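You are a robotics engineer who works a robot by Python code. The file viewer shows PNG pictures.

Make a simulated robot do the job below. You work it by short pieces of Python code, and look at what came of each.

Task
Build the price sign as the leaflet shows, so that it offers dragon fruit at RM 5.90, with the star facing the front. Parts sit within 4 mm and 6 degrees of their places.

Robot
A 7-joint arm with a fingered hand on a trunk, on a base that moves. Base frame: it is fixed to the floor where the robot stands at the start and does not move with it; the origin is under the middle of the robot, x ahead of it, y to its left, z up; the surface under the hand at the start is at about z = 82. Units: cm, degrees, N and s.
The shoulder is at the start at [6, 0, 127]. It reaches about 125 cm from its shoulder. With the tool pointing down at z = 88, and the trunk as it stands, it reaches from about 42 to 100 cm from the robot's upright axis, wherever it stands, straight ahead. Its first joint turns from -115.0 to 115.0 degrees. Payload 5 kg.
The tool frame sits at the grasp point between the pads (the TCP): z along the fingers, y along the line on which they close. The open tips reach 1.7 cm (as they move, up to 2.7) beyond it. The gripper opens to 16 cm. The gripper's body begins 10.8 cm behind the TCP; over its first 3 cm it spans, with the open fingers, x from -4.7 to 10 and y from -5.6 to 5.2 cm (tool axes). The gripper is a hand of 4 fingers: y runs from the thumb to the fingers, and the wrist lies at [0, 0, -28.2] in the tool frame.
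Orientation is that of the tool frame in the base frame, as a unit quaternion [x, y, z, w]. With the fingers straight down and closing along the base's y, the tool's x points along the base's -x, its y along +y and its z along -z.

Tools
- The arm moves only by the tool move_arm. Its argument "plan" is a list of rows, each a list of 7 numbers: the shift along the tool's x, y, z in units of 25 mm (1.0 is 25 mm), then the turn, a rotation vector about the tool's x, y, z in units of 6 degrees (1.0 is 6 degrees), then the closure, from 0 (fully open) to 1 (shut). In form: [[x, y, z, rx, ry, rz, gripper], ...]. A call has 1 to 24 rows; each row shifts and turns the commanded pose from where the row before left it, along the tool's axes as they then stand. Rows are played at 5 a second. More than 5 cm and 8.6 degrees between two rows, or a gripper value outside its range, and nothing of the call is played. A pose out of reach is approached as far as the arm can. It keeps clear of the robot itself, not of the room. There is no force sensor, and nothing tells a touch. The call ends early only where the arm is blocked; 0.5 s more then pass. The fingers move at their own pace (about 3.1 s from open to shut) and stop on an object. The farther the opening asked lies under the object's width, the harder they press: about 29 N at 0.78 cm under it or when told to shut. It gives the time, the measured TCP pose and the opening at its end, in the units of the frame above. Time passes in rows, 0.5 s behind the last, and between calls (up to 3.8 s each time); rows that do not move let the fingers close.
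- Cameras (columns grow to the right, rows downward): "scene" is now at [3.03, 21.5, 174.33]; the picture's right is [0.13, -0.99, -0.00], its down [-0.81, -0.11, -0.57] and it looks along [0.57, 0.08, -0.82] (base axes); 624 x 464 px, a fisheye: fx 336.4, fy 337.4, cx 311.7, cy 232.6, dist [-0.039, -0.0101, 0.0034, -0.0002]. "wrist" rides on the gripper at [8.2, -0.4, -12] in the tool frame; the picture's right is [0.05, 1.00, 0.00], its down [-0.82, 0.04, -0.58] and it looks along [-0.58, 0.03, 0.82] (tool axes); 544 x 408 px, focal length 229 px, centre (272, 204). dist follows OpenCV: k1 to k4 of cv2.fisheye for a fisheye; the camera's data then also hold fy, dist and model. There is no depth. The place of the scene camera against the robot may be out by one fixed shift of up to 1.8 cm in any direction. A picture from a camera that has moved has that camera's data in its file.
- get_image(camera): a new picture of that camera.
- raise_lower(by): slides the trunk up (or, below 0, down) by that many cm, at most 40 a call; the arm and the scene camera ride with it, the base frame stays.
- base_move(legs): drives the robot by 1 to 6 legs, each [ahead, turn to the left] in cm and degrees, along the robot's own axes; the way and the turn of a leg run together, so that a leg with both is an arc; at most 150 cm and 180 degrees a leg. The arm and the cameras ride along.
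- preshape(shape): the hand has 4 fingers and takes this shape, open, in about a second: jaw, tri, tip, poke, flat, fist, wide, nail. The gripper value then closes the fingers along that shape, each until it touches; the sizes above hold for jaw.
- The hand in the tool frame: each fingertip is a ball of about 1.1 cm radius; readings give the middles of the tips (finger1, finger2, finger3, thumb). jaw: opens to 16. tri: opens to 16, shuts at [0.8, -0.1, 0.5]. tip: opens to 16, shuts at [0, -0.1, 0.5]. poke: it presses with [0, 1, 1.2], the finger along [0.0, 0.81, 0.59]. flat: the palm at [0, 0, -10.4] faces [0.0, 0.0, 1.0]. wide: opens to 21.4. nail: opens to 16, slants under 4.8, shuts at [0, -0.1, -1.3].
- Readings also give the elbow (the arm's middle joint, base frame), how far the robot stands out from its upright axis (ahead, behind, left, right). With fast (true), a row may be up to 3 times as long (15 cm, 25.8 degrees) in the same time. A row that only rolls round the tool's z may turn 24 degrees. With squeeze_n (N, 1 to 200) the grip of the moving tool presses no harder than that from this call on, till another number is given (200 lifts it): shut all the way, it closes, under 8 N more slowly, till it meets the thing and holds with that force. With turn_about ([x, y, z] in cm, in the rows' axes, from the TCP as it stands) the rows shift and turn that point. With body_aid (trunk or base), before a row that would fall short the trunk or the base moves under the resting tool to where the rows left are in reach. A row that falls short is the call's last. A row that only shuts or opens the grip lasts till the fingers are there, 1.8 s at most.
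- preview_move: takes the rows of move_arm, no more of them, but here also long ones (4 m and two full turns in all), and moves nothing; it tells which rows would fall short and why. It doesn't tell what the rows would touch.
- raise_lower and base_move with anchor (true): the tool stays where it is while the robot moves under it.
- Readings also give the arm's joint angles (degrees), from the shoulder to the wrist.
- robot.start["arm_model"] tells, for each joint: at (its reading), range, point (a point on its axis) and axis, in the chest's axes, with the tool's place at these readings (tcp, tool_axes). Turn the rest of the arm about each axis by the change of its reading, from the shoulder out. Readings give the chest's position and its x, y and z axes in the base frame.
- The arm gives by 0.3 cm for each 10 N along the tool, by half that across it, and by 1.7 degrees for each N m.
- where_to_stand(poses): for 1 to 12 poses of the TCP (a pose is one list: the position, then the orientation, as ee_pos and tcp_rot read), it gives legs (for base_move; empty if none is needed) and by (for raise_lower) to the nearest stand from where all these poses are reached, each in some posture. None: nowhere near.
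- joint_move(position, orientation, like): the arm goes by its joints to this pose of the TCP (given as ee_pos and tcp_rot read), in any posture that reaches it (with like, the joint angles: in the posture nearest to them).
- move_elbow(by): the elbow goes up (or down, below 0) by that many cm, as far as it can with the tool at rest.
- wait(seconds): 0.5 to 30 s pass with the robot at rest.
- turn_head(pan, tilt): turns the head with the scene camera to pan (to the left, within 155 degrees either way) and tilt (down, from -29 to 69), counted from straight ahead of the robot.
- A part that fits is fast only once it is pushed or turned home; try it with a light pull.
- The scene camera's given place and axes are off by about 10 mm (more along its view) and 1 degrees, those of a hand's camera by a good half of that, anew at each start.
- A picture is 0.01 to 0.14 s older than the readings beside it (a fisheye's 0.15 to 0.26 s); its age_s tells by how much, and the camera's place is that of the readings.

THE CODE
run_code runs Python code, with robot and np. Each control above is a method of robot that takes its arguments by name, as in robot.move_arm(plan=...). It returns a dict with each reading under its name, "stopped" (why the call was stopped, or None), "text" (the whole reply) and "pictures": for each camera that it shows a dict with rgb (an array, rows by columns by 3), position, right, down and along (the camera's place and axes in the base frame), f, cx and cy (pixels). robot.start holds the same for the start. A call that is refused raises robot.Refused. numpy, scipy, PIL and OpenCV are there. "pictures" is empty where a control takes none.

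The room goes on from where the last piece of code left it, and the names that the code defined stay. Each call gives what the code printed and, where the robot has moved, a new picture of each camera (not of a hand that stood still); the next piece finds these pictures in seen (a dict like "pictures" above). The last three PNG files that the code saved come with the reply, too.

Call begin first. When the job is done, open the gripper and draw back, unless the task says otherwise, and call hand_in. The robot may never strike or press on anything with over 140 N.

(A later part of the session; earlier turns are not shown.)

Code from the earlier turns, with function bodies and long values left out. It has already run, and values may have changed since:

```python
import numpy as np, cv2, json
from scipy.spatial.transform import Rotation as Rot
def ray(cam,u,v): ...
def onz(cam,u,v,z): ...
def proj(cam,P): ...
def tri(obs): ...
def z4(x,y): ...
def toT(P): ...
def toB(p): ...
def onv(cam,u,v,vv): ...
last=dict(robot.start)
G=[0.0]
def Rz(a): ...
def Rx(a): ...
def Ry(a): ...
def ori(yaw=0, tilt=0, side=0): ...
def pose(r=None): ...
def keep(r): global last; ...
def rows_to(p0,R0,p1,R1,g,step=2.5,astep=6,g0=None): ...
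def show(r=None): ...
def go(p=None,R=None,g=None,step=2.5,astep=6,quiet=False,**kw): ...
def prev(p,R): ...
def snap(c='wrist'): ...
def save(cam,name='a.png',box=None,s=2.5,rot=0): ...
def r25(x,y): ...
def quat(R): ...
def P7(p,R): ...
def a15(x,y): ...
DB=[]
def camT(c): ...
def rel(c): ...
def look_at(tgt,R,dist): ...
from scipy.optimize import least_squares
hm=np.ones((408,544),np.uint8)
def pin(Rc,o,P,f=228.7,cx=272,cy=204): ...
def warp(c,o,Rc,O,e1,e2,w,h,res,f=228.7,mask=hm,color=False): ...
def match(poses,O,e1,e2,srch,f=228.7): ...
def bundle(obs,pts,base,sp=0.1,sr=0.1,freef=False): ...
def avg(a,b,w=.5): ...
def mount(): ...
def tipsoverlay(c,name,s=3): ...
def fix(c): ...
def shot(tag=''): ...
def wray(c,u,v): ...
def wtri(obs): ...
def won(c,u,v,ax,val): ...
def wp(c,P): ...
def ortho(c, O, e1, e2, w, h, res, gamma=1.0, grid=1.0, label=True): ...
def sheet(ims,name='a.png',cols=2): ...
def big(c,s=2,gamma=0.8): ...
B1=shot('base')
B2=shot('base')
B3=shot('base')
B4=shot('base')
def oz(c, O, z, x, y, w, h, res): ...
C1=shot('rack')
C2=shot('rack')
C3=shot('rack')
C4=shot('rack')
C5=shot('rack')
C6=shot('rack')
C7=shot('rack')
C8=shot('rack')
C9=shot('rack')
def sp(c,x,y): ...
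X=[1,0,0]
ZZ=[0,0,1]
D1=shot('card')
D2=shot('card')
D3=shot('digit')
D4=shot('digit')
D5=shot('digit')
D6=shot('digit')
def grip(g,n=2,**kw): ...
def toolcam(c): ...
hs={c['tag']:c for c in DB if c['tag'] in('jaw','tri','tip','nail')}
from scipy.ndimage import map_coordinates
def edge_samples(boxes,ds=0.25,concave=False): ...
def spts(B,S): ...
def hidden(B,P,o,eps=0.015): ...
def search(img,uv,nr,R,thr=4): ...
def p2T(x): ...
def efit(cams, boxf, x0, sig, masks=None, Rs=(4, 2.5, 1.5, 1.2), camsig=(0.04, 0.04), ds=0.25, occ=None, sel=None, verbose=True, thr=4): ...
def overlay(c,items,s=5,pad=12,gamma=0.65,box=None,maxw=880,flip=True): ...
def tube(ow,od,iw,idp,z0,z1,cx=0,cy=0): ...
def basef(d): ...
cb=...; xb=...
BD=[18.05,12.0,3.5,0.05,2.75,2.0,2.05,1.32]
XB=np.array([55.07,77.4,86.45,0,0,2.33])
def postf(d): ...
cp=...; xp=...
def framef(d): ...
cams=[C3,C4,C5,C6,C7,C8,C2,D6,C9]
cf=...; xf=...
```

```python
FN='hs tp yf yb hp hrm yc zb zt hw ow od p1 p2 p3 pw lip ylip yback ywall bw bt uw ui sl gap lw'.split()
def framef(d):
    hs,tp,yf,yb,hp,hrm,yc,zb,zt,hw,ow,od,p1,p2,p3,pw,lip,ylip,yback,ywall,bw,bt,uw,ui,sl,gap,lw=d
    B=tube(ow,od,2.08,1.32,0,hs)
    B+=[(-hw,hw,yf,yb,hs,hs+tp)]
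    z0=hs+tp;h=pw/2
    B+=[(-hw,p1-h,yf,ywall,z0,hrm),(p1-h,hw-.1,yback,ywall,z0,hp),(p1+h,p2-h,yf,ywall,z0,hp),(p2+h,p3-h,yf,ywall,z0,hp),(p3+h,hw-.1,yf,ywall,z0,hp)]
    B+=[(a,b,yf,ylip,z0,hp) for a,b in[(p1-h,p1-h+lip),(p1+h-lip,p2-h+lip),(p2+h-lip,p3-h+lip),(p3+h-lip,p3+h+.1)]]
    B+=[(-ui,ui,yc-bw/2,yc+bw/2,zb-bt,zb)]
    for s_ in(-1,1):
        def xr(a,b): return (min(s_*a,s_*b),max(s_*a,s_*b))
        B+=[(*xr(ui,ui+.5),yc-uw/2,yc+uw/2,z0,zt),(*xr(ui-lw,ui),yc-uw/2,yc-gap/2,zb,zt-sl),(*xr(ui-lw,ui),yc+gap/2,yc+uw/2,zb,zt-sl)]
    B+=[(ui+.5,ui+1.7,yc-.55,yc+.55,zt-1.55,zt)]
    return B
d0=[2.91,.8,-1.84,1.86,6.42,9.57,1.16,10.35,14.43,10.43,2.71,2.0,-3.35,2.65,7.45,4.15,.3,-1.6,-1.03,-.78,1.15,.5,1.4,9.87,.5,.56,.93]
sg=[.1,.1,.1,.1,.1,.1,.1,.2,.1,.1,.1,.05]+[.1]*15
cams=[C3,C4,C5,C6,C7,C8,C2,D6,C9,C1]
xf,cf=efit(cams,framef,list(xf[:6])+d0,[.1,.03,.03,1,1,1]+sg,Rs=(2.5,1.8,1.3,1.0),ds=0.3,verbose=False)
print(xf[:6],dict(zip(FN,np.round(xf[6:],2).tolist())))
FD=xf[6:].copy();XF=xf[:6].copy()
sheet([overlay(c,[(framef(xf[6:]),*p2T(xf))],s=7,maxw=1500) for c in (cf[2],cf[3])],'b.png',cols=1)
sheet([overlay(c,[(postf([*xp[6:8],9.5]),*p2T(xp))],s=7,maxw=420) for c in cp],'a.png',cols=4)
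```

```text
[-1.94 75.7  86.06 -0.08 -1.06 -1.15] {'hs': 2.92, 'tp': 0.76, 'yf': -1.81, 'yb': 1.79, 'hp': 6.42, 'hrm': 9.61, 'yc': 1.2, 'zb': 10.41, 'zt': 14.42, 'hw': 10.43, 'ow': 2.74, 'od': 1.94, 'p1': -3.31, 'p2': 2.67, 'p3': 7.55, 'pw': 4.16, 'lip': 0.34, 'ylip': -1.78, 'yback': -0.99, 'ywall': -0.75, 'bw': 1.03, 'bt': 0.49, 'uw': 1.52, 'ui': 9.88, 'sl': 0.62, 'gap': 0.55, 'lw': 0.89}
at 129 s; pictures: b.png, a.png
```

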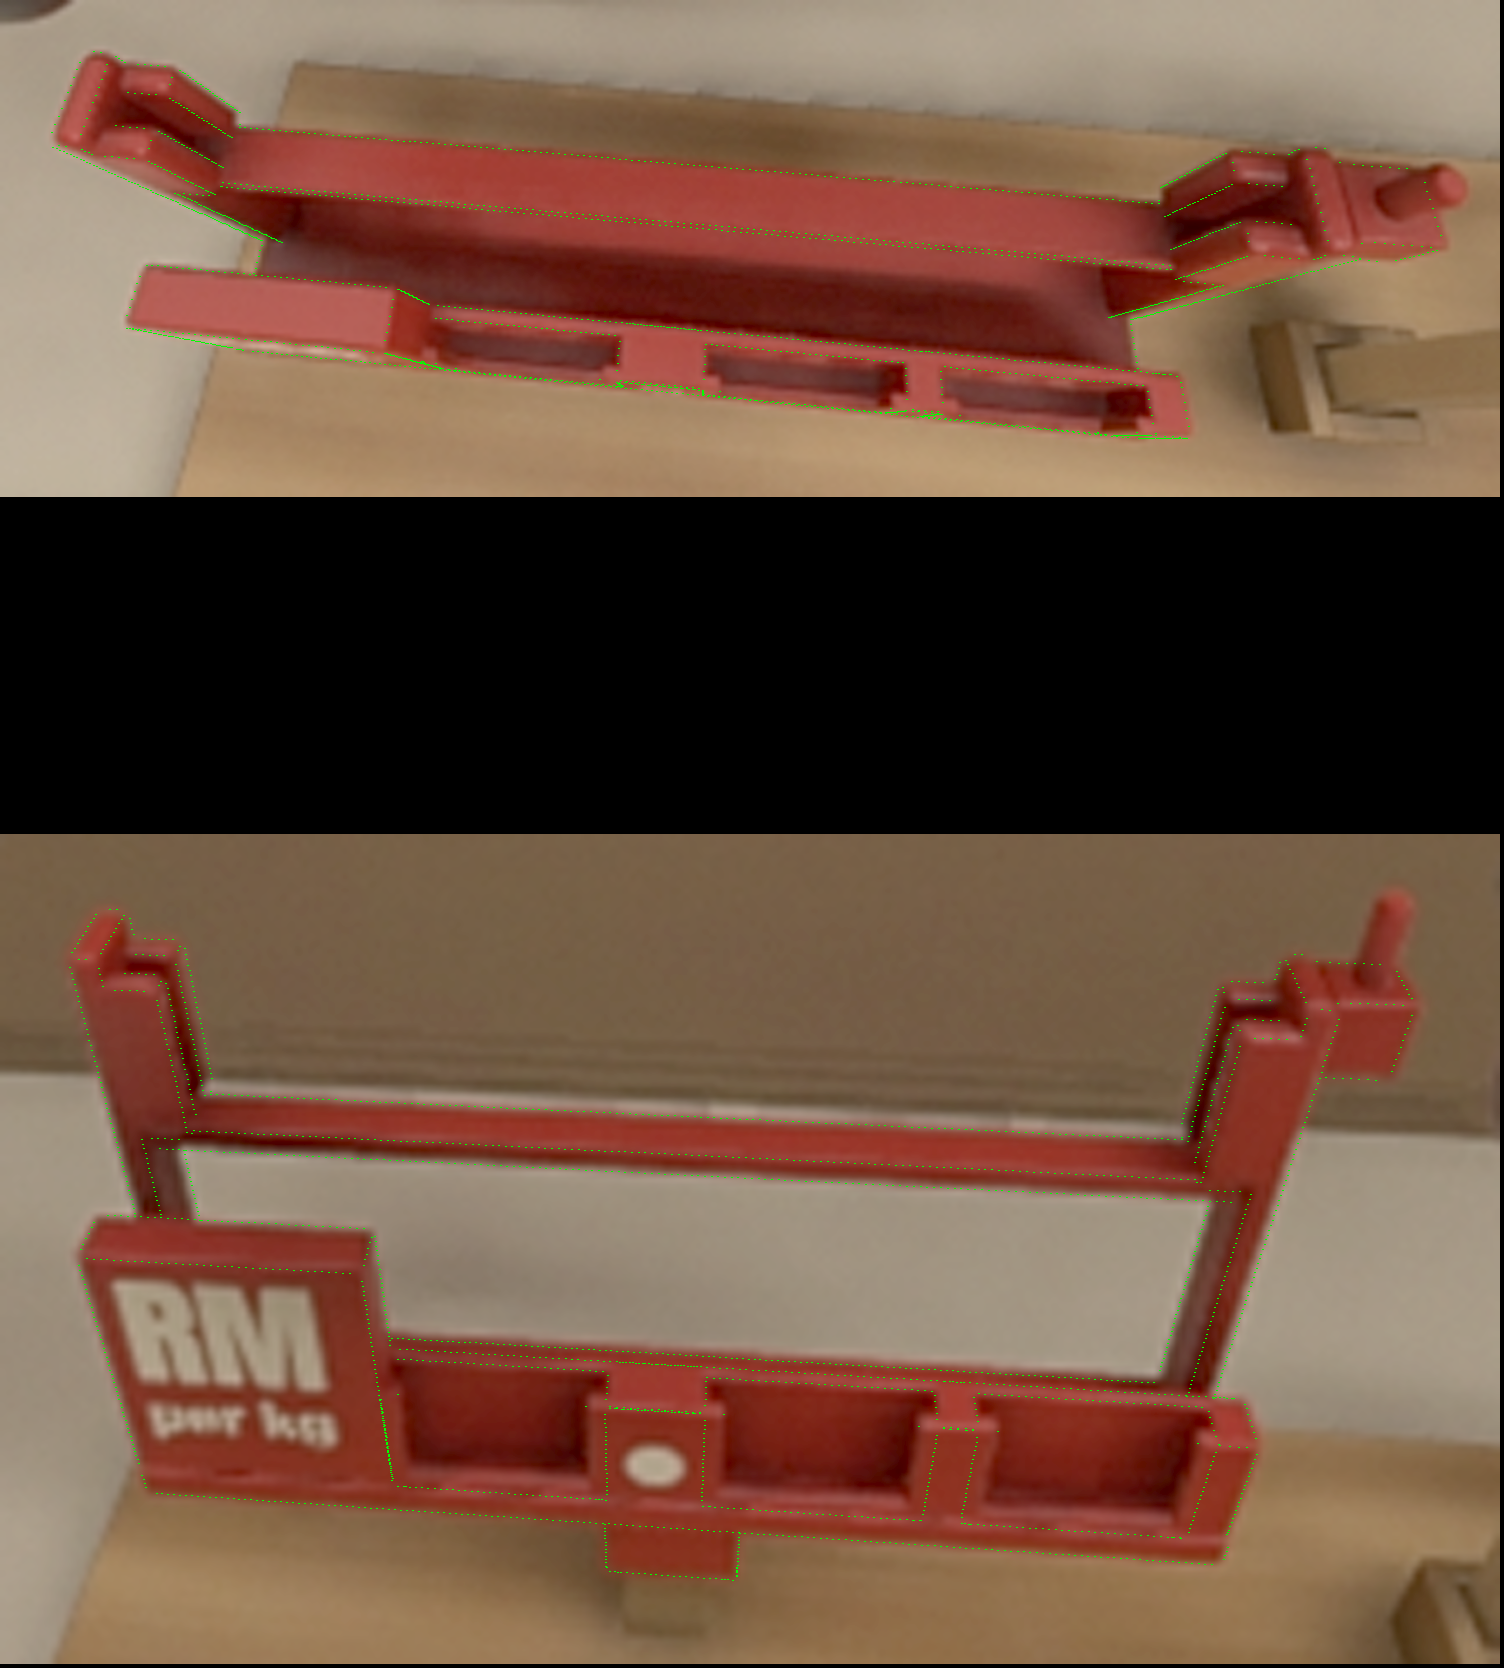

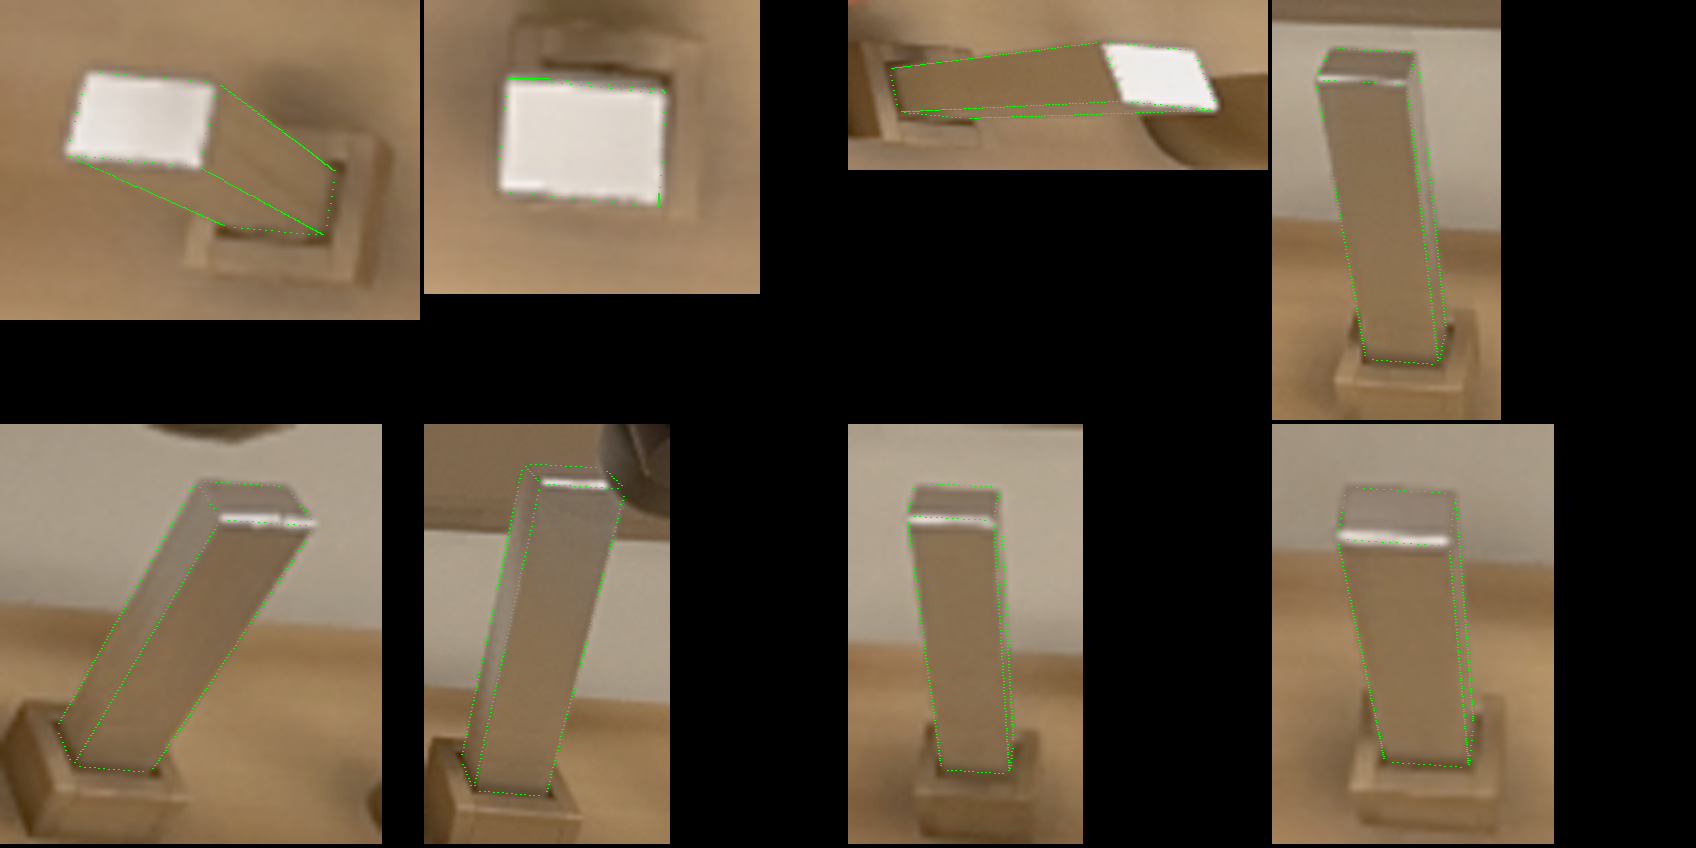

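```python
FD[FN.index('ylip')]=-1.57
PD=[1.96,1.14,12.0];XP=np.array([15.93,75.44,94.76,0,0,-1.1])
def hmask(c,extra=0.2):
    m=np.ones((408,544),np.uint8);tm,Rm=mount();tp=np.array(c['tips'])
    cv2.fillPoly(m,[np.array([(0,408),(0,358),(166,340),(230,328),(338,346),(544,350),(544,408)])],0)
    ch=[]
    for i in range(3):
        t=tp[i]
        if t[1]>11: ch.append([(t,1.3),(np.array([t[0],11.6,-4]),1.6),(np.array([t[0],8.5,-6.8]),1.7),(np.array([t[0],4.5,-10.5]),1.8)])
        else: ch.append([(t,1.15),(t+[0,1.8,-2.0],1.5),(np.array([t[0],4.3+t[1]*.5,-5]),1.7),(np.array([t[0],4,-10.5]),1.6)])
    t=tp[3];ch.append([(t,1.3),(t+[0,-1.3,-2.05],1.7),(np.array([0,-4.6+t[1]*.5,-5.1]),2.0),(np.array([0,-3.5,-10.5]),1.8)])
    ang=np.linspace(0,6.283,16,endpoint=False)
    for q in ch:
        for (a,ra),(b,rb) in zip(q[:-1],q[1:]):
            for s in np.linspace(0,1,6):
                p=a+(b-a)*s;r=ra+(rb-ra)*s+extra;d=p-tm;D=np.linalg.norm(d);d/=D;e=np.cross(d,[0,0,1]);e/=np.linalg.norm(e);f_=np.cross(d,e)
                ring=p+r/np.sqrt(max(.2,1-(r/D)**2))*(np.outer(np.cos(ang),e)+np.outer(np.sin(ang),f_))
                if ((ring-tm)@Rm[:,2]).min()>0.3: cv2.fillConvexPoly(m,np.clip(pin(Rm,tm,ring),-3000,3000).astype(np.int32),0)
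    return m
def cur():
    c=shot(); return c['tp'],c['tR'],c
def rel_move(dp=(0,0,0),dR=None,g=None,step=1.0,astep=3,R0=None,about=None,**kw):
    # shift by dp (counter axes); turn by dR (counter axes) about the point 'about'
    p0,Rr=pose();R0=Rr if R0 is None else R0
    dR=np.eye(3) if dR is None else dR
    p1=p0+np.array(dp,float)
    if about is not None: p1=p1+(dR-np.eye(3))@(p0-np.array(about))
    if g is not None: G[0]=g
    rows=rows_to(p0,R0,p1,dR@R0,G[0],step,astep)
    for i in range(0,len(rows),24):
        r=keep(robot.move_arm(plan=rows[i:i+24],**kw))
        if r.get('stopped'): break
    return r
GP=np.array([0,-0.1,0.48])
keep(robot.preshape(shape='tip'));G[0]=0
grip(0.76,3)
Rg=Rz(-1.1)@ori(-90,4)
go([16,66,110],ori(-45,0),step=3.5,astep=8)
go(XP[:3]+[0,0,9]-Rg@GP,Rg,step=3.5,astep=8)
go(XP[:3]+[0,0,3]-Rg@GP,Rg)
c=shot();im=overlay(c,[(postf(PD),*p2T(XP)),(framef(FD),*p2T(XF))],box=(0,0,544,408),maxw=1360)
m=cv2.resize(hmask(c)[::-1,::-1],(im.shape[1],im.shape[0]));im[cv2.Canny(m*255,50,100)>0]=(255,255,0);sheet([im],cols=1)
```

```text
w 4.01 [[2.93, 12.47, -1.48], [0.02, 2.93, 0.58], [-3.02, 12.18, -1.35], [0.02, -3.29, 0.39]]
t 134.5 tcp [ 16.09  65.8  110.02] z [-0. -0. -1.] y [-0.71  0.71 -0.  ] w 4.01 j [12.8, 46.3, 37.2, 103.2, -38.6, 44.0, -0.3] elbow [ 38.36  39.62 169.  ]
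   err [ 0.09 -0.2   0.02] [ 0.26 -0.22  0.03]
t 136.1 tcp [ 15.92  75.71 104.29] z [ 0.01  0.08 -1.  ] y [0.02 1.   0.08] w 4.01 j [2.3, 53.2, 22.9, 89.9, -31.7, 39.1, 37.3] elbow [ 32.49  44.04 163.73]
   err [-0.01  0.21  0.04] [-0.56  0.31  0.16]
t 137.2 tcp [15.95 75.42 98.2 ] z [ 0.    0.07 -1.  ] y [0.01 1.   0.07] w 4.01 j [0.8, 58.1, 20.7, 88.6, -32.6, 35.6, 37.4] elbow [ 31.8   45.93 159.99]
   err [ 0.02 -0.08 -0.05] [ 0.05  0.13 -0.51]
at 137 s; pictures: scene, wrist, a.png
```

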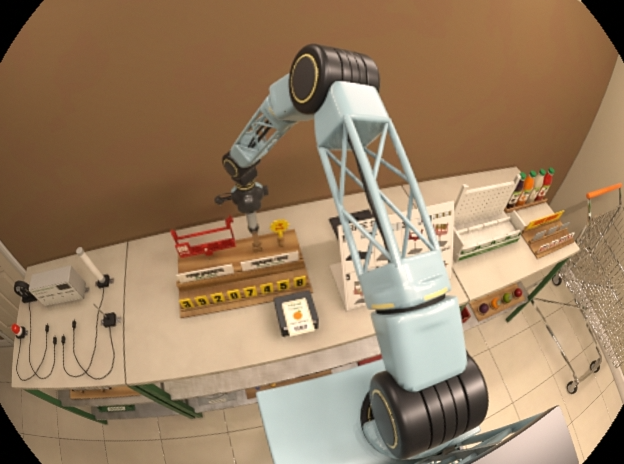

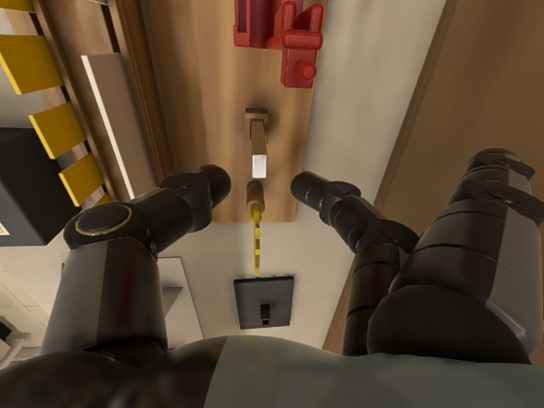

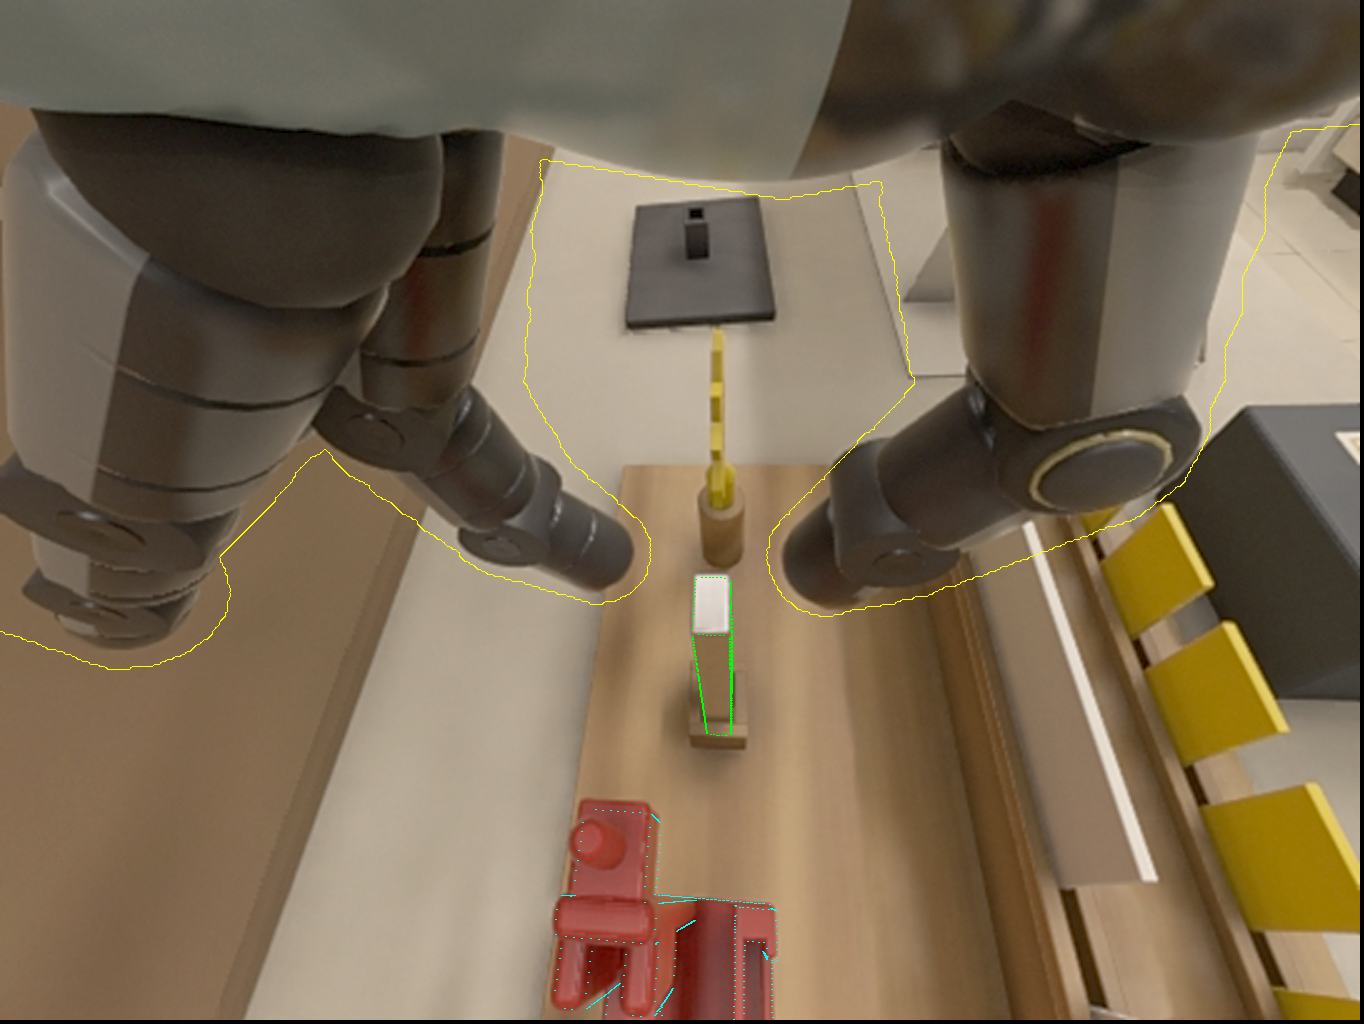

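```python
def fine(p,R,tol=0.06,atol=0.25,n=3,step=1.0):
    for i in range(n):
        p0,R0,c=cur(); dR=R@R0.T; a=Rot.from_matrix(dR).as_rotvec(degrees=True); d=np.array(p)-p0
        if np.linalg.norm(d)<tol and np.linalg.norm(a)<atol: break
        r=rel_move(d,dR,R0=R0,step=step)
        if r.get('stopped'): break
    p0,R0,c=cur(); print('fine: err',p0-p,Rot.from_matrix(R0@R.T).as_rotvec(degrees=True),'tcp',p0); return c
def inhand(x,c):
    R,t=p2T(x); return c['tR'].T@R,c['tR'].T@(t-c['tp'])
def world(h,c):
    R=c['tR']@h[0]; return np.concatenate([c['tp']+c['tR']@h[1],Rot.from_matrix(R).as_rotvec(degrees=True)])
grip(0.82,2)
c=fine(XP[:3]+[0,0,-1.5]-Rg@GP,Rg)
x,_=efit([c],postf,list(XP)+PD,[.15,.15,.05,.3,.3,.5,0,0,0],masks=hmask(c),camsig=None,Rs=(2.5,1.5,1.2),sel=lambda P,S:P[:,2]>-9,ds=0.15)
print(inhand(x,c)); Pg0=c
sheet([overlay(c,[(postf(PD),*p2T(x))],box=(190,80,330,250),s=6,maxw=1100)],cols=1)
```

```text
w 2.96 [[2.93, 12.47, -1.48], [0.07, 2.38, 0.55], [-3.0, 12.5, -1.51], [-0.01, -2.64, 0.39]]
fine: err [-0.    0.03 -0.06] [-0.13 -0.21 -0.04] tcp [15.93 75.53 93.69]
fit [16.01 75.5  94.8  -0.19  0.28 -0.72  1.96  1.14 12.  ] 
 sd [0.03 0.01 0.04 0.11 0.28 0.31 0.   0.   0.  ] n 208 mad px 0.35
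(array([[-1.  ,  0.01, -0.01],
       [ 0.01,  1.  ,  0.07],
       [ 0.01,  0.07, -1.  ]]), array([-0.08,  0.04, -1.11]))
at 141 s; pictures: scene, wrist, a.png
```

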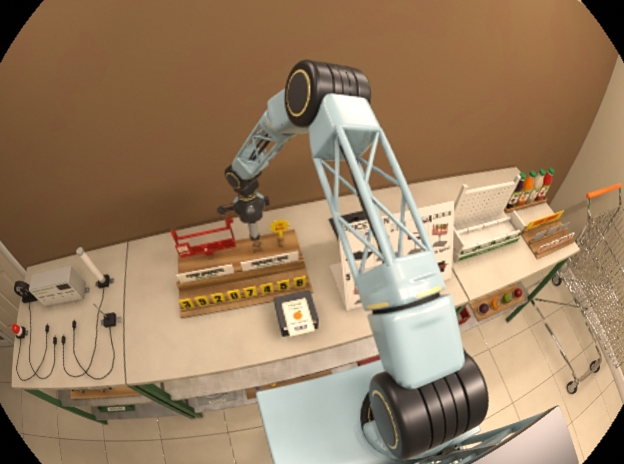

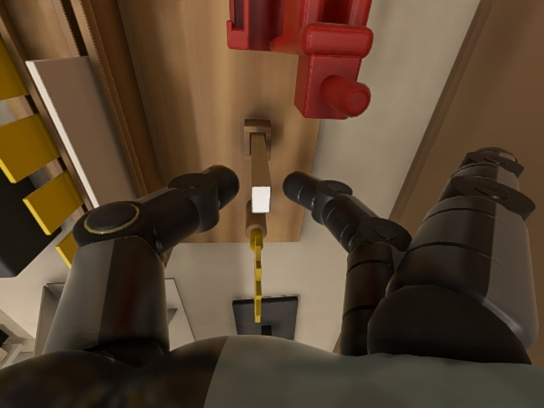

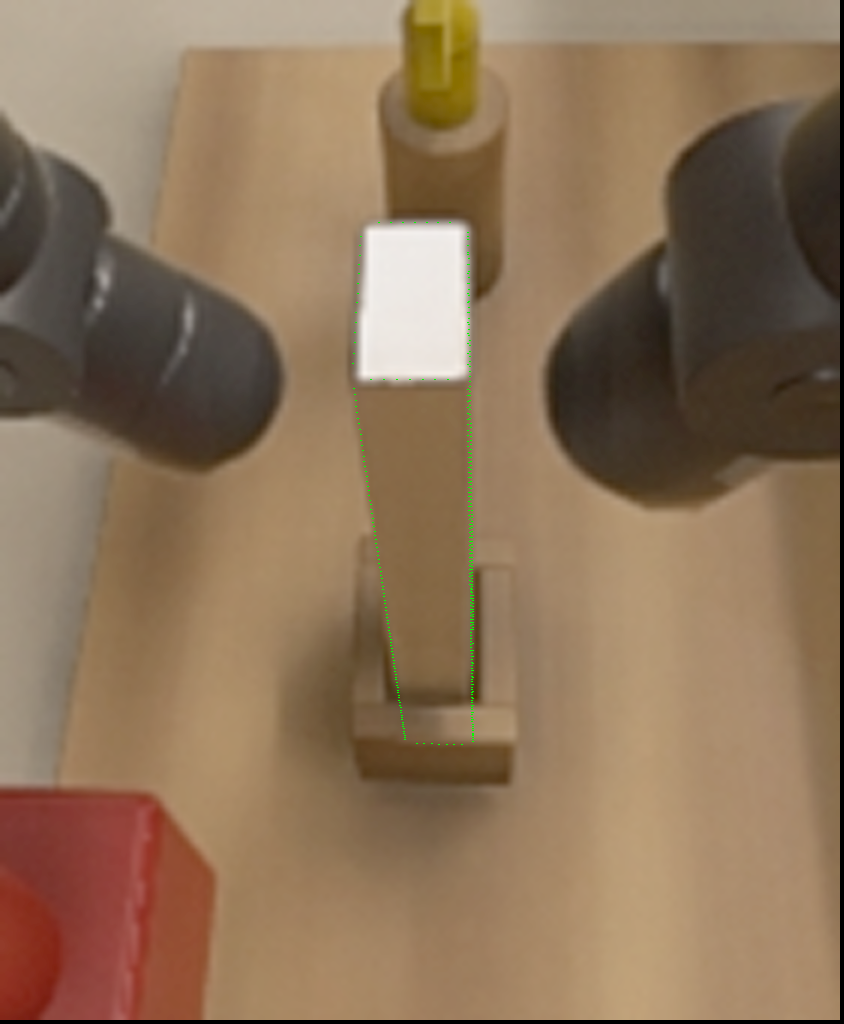

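```python
grip(0.9,1); grip(1.0,4,squeeze_n=200); show(); c1=shot()
rel_move([0,0,4.5],step=0.6); show(); print(last['fingertips']); c2=shot()
h=inhand(x,Pg0)
sheet([overlay(c,[(postf(PD),*p2T(world(h,c)))],box=(210,90,310,230),s=7,maxw=1100) for c in (c1,c2)],cols=2)
```

```text
w 1.55 [[3.0, 12.0, -1.1], [0.02, 1.61, 0.67], [-3.01, 12.4, -1.4], [0.01, -1.98, 0.39]]
w 0.79 [[3.01, 10.4, 0.14], [-0.03, 1.35, 0.54], [-2.99, 10.21, 0.02], [-0.04, -1.58, 0.26]]
t 144.0 tcp [15.94 75.51 93.72] z [ 0.01  0.07 -1.  ] y [0.02 1.   0.07] w 0.79 j [-0.1, 62.1, 19.4, 87.0, -34.2, 33.2, 39.1] elbow [ 31.21  47.33 156.93]
t 146.0 tcp [15.85 75.52 98.12] z [ 0.01  0.07 -1.  ] y [0.02 1.   0.07] w 0.79 j [0.7, 58.2, 20.6, 88.5, -32.6, 35.6, 37.9] elbow [ 31.54  46.08 159.76]
[[3.01, 10.4, 0.14], [-0.03, 1.35, 0.54], [-2.96, 9.95, 0.24], [-0.04, -1.58, 0.26]]
at 146 s; pictures: scene, wrist, a.png
```

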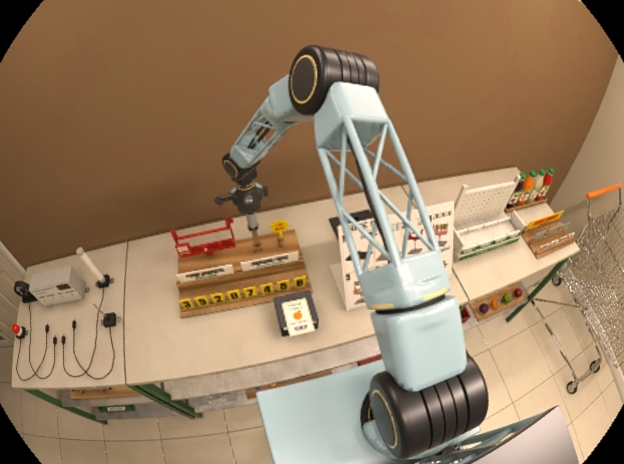

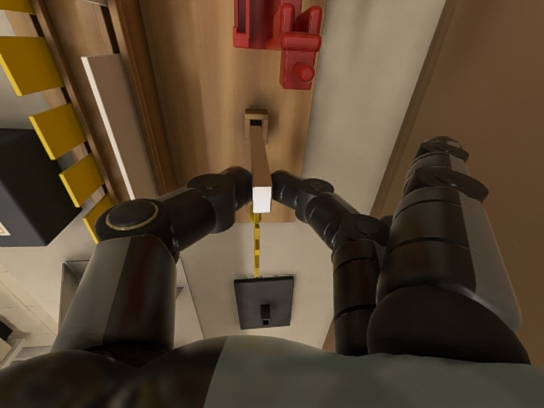

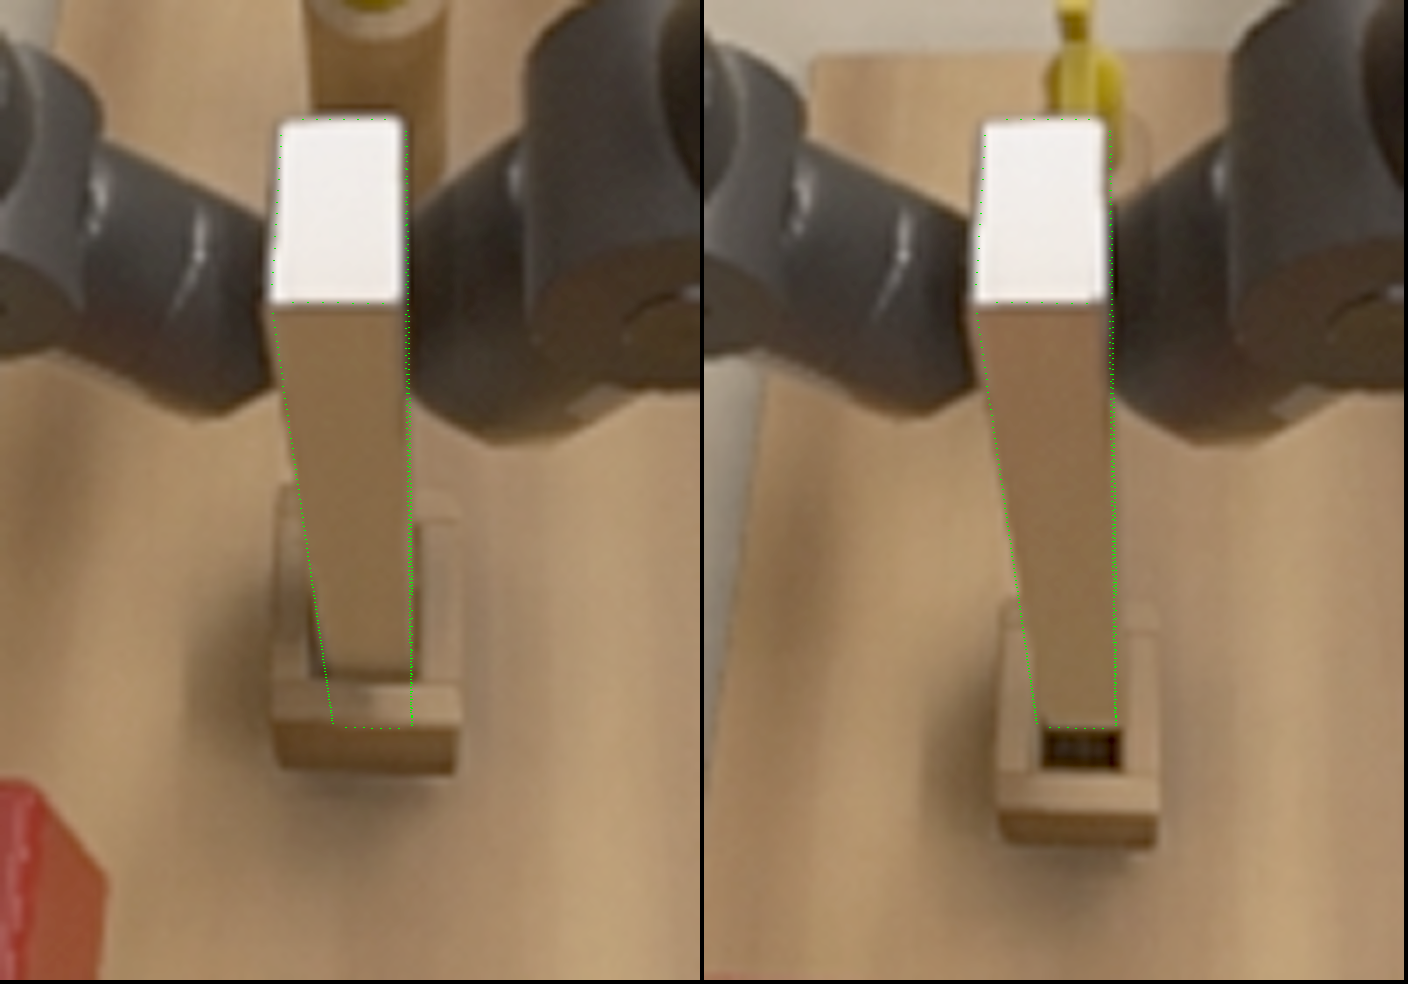

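```python
def toolfor(h,Rw,tw):
    R=Rw@h[0].T; return np.array(tw)-R@h[1],R
def fit_inhand(c,h,boxf,D,sig,**kw):
    x0=world(h,c); x,_=efit([c],boxf,list(x0)+list(D),list(sig)+[0]*len(D),masks=kw.pop('masks',hmask(c)),camsig=None,**kw); return inhand(x,c)
def hp_(h): print('in hand t',h[1],'R',Rot.from_matrix(h[0]@np.diag([-1,1,-1])).as_rotvec(degrees=True))
hP=fit_inhand(c2,h,postf,PD,[.05,.1,.03,.5,.5,.5],Rs=(2,1.5,1.2),ds=0.15); hp_(h);hp_(hP)
p0,R0=pose()
go(p0+[0,0,14],R0)
RB=Rz(2.33)
p,R=toolfor(hP,RB,XB[:3]+[0,0,12+1.5])
go([p[0],p[1],112],R,step=3)
go(p,R,step=2)
c=fine(p,R)
hP=fit_inhand(c,hP,postf,PD,[.05,.1,.03,.5,.5,.5],Rs=(2,1.5,1.2),ds=0.15);hp_(hP)
xw=world(hP,c)
x,_=efit([c],basef,list(XB)+BD,[.15,.15,.1,0,0,.3]+[0]*8,masks=hmask(c),camsig=None,Rs=(3,2,1.2),occ=[(postf(PD),*p2T(xw))],thr=2.5)
Rw,tw=p2T(xw);print('post bottom rel. socket',RB.T@(tw+Rw@[0,0,-12]-x[:3]),xw[3:])
sheet([overlay(c,[(postf(PD),*p2T(xw)),(basef(BD),*p2T(x))],box=(170,10,350,230),s=6,maxw=1300,gamma=.5)],cols=1)
```

```text
fit [16.01 75.47 99.23 -0.91  0.28 -0.25  1.96  1.14 12.  ] 
 sd [0.03 0.01 0.03 0.12 0.17 0.36 0.   0.   0.  ] n 198 mad px 0.34
in hand t [-0.08  0.04 -1.11] R [ 4.07  0.5  -0.4 ]
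in hand t [-0.07  0.1  -1.11] R [ 4.82  0.52 -0.88]
t 147.6 tcp [ 15.91  75.38 112.27] z [ 0.    0.07 -1.  ] y [0.02 1.   0.07] w 0.79 j [4.6, 47.4, 26.4, 90.2, -29.1, 45.3, 35.1] elbow [ 33.64  40.67 167.81]
   err [ 0.06 -0.14  0.15] [-0.2 -0.1 -0. ]
t 150.8 tcp [ 55.09  77.4  111.9 ] z [ 0.    0.08 -1.  ] y [-0.02  1.    0.08] w 0.78 j [35.0, 51.0, 28.7, 84.4, -28.8, 47.0, 1.6] elbow [ 54.43  36.33 165.38]
   err [ 0.08  0.01 -0.1 ] [-0.05 -0.24  0.38]
t 152.6 tcp [54.96 77.33 98.76] z [ 0.01  0.08 -1.  ] y [-0.03  1.    0.08] w 0.78 j [31.9, 60.6, 23.9, 83.1, -32.6, 38.4, 3.8] elbow [ 54.78  40.95 158.03]
   err [-0.05 -0.06 -0.08] [ 0.31  0.1  -0.12]
fine: err [ 0.03 -0.17  0.09] [-0.19 -0.17  0.04] tcp [55.03 77.22 98.93]
fit [ 55.09  77.27 100.04  -0.42  -0.26   2.78   1.96   1.14  12.  ] 
 sd [0.03 0.01 0.03 0.12 0.17 0.41 0.   0.   0.  ] n 194 mad px 0.35
in hand t [-0.07  0.14 -1.1 ] R [ 5.04  0.44 -1.29]
fit [55.08 77.35 86.43  0.    0.    2.32 18.05 12.    3.5   0.05  2.75  2.    2.05  1.32] 
 sd [0.   0.   0.02 0.   0.   0.05 0.   0.   0.   0.   0.   0.   0.   0.  ] n 478 mad px 0.21
post bottom rel. socket [ 0.05 -0.17  1.61] [-0.42 -0.26  2.78]
at 154 s; pictures: scene, wrist, a.png
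```

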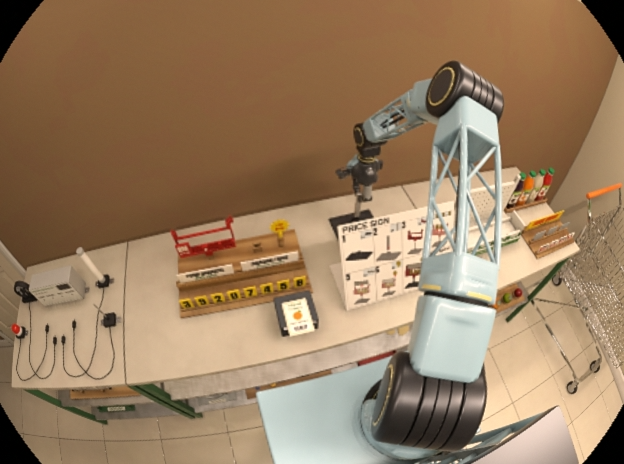

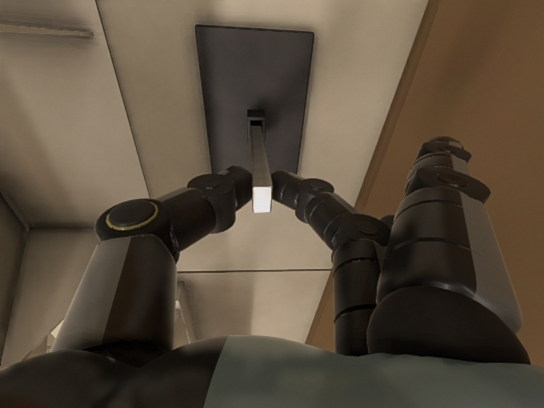

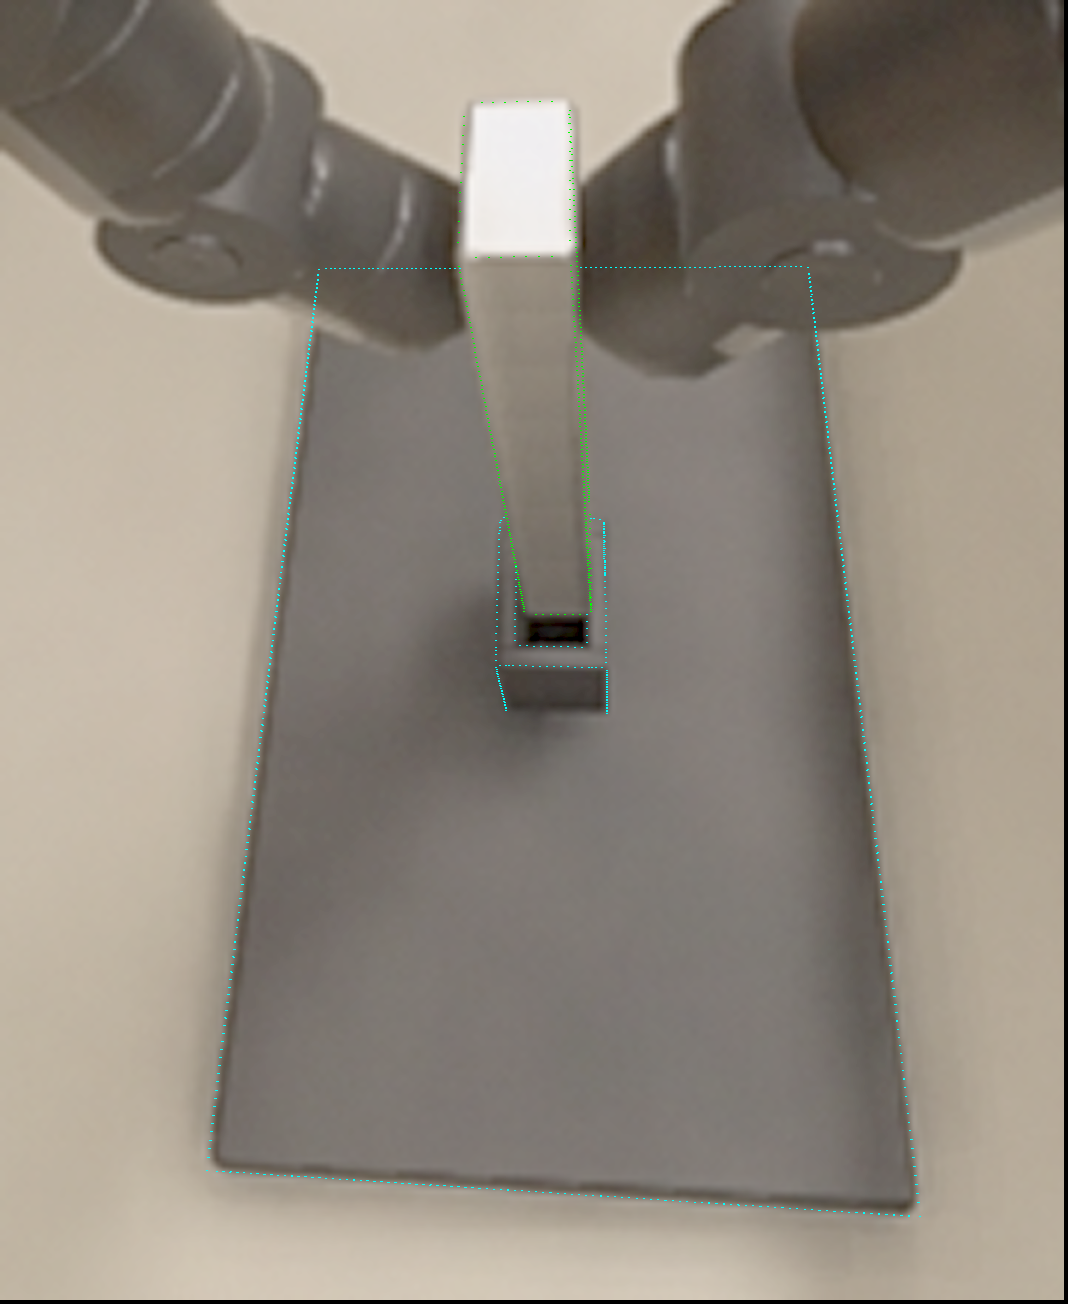

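```python
def meas_post():
    global hP
    c=shot()
    hP=fit_inhand(c,hP,postf,PD,[.03,.06,.02,.4,.3,.2],Rs=(2,1.5,1.2),ds=0.15,verbose=False)
    xw=world(hP,c)
    x,_=efit([c],basef,list(XB)+BD,[.15,.15,.1,0,0,.3]+[0]*8,masks=hmask(c),camsig=None,Rs=(3,2,1.2),occ=[(postf(PD),*p2T(xw))],thr=2.5,verbose=False)
    Rw,tw=p2T(xw);e=tw+Rw@[0,0,-12]-x[:3];print('foot rel',e,'rot',xw[3:],'base',x[:6],'tcp',c['tp']); return e,xw,x,c
e,xw,x,c=meas_post()
rel_move([-e[0],-e[1],0.3-e[2]],Rx(0.35),about=x[:3]+e,step=0.5)
for i in range(3):
    e,xw,x,c=meas_post()
    if np.hypot(e[0],e[1])<0.025: break
    rel_move([-e[0],-e[1],0.25-e[2]])
e,xw,x,c=meas_post()
sheet([overlay(c,[(postf(PD),*p2T(xw)),(basef(BD),*p2T(x))],box=(235,100,280,160),s=14,maxw=1300,gamma=.5),overlay(c,[],box=(235,100,280,160),s=14,maxw=1300,gamma=.5)],cols=2)
```

```text
foot rel [ 0.06 -0.17  1.61] rot [-0.44 -0.27  2.84] base [55.08 77.35 86.43  0.    0.    2.32] tcp [55.03 77.22 98.93]
foot rel [-0.09 -0.13  0.3 ] rot [-0.27  0.08  2.96] base [55.08 77.45 86.29  0.    0.    2.4 ] tcp [54.96 77.33 97.48]
foot rel [-0.01  0.08  0.22] rot [-0.3  -0.05  2.92] base [55.04 77.4  86.39  0.    0.    2.32] tcp [54.98 77.5  97.5 ]
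foot rel [ 0.02 -0.02  0.19] rot [-0.4  -0.07  2.89] base [55.13 77.39 86.44  0.    0.    2.33] tcp [55.1  77.39 97.52]
foot rel [ 0.01 -0.09  0.27] rot [-0.79 -0.08  2.85] base [55.03 77.47 86.5   0.    0.    2.36] tcp [54.99 77.48 97.65]
at 157 s; pictures: scene, wrist, a.png
```

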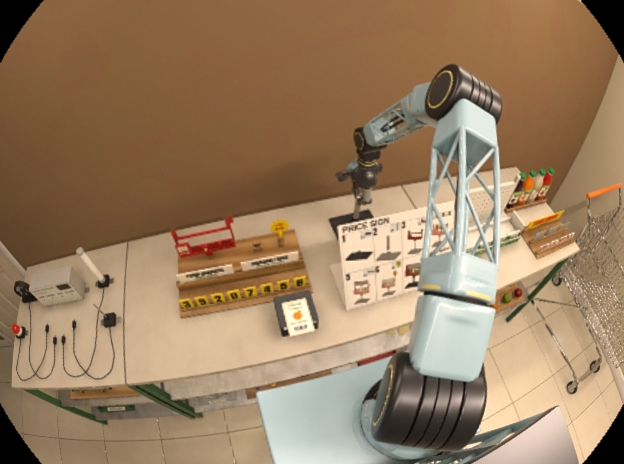

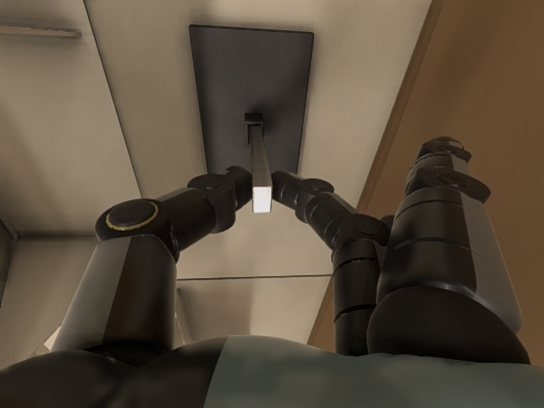

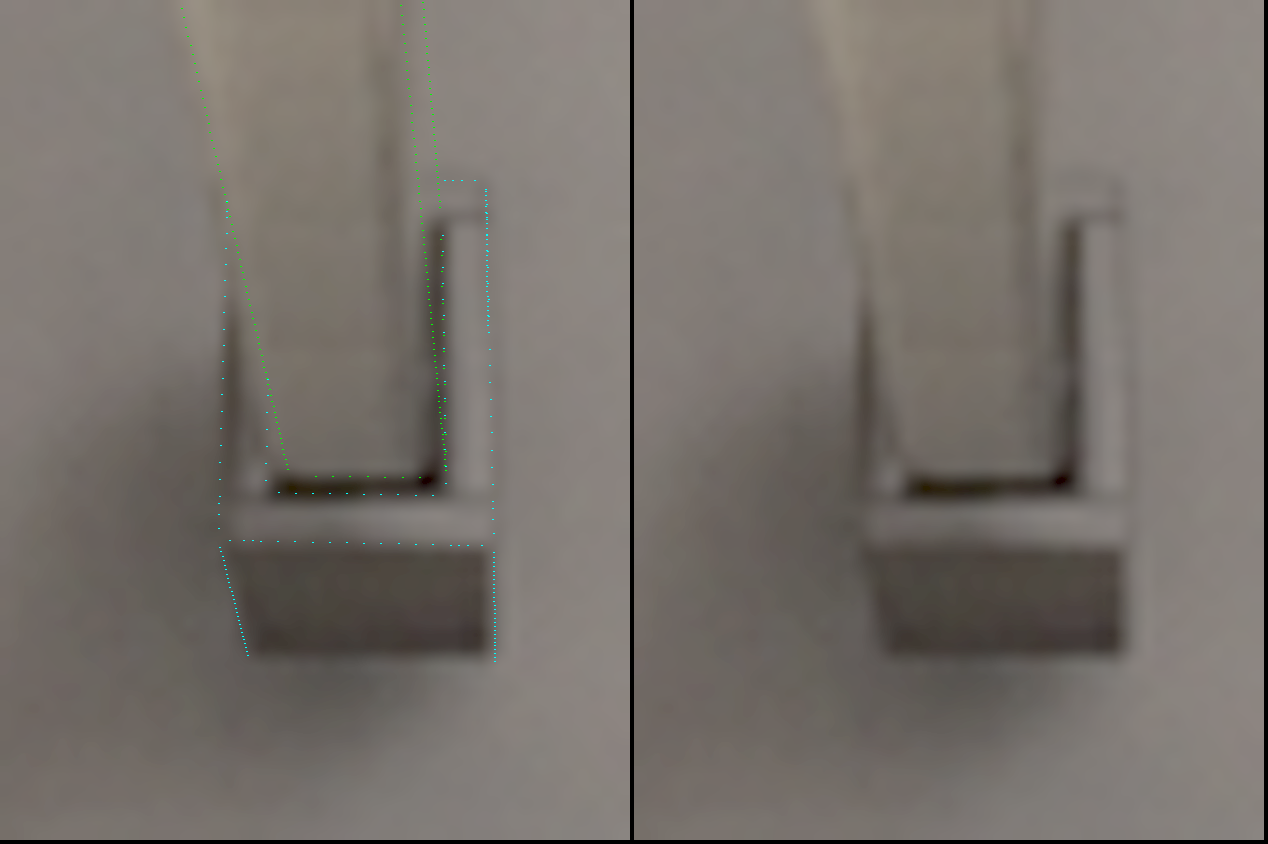

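```python
ca=c
rel_move([0,-0.01,-0.8],step=0.2); c=shot(); print(c['tp'],last['fingertips'])
x,_=efit([c],basef,list(XB)+BD,[.15,.15,.1,0,0,.3]+[0]*8,masks=hmask(c),camsig=None,Rs=(3,2,1.2),occ=[(postf(PD),*p2T(world(hP,c)))],thr=2.5)
sheet([overlay(k,[],box=(230,100,290,220),s=9,maxw=1300,gamma=.5) for k in (ca,c)],cols=2)
```

```text
[55.06 77.45 96.8 ] [[2.99, 10.42, 0.09], [-0.03, 1.35, 0.54], [-2.96, 9.95, 0.24], [-0.03, -1.52, 0.28]]
fit [55.07 77.43 86.33  0.    0.    2.41 18.05 12.    3.5   0.05  2.75  2.    2.05  1.32] 
 sd [0.   0.   0.02 0.   0.   0.04 0.   0.   0.   0.   0.   0.   0.   0.  ] n 448 mad px 0.21
at 158 s; pictures: scene, wrist, a.png
```

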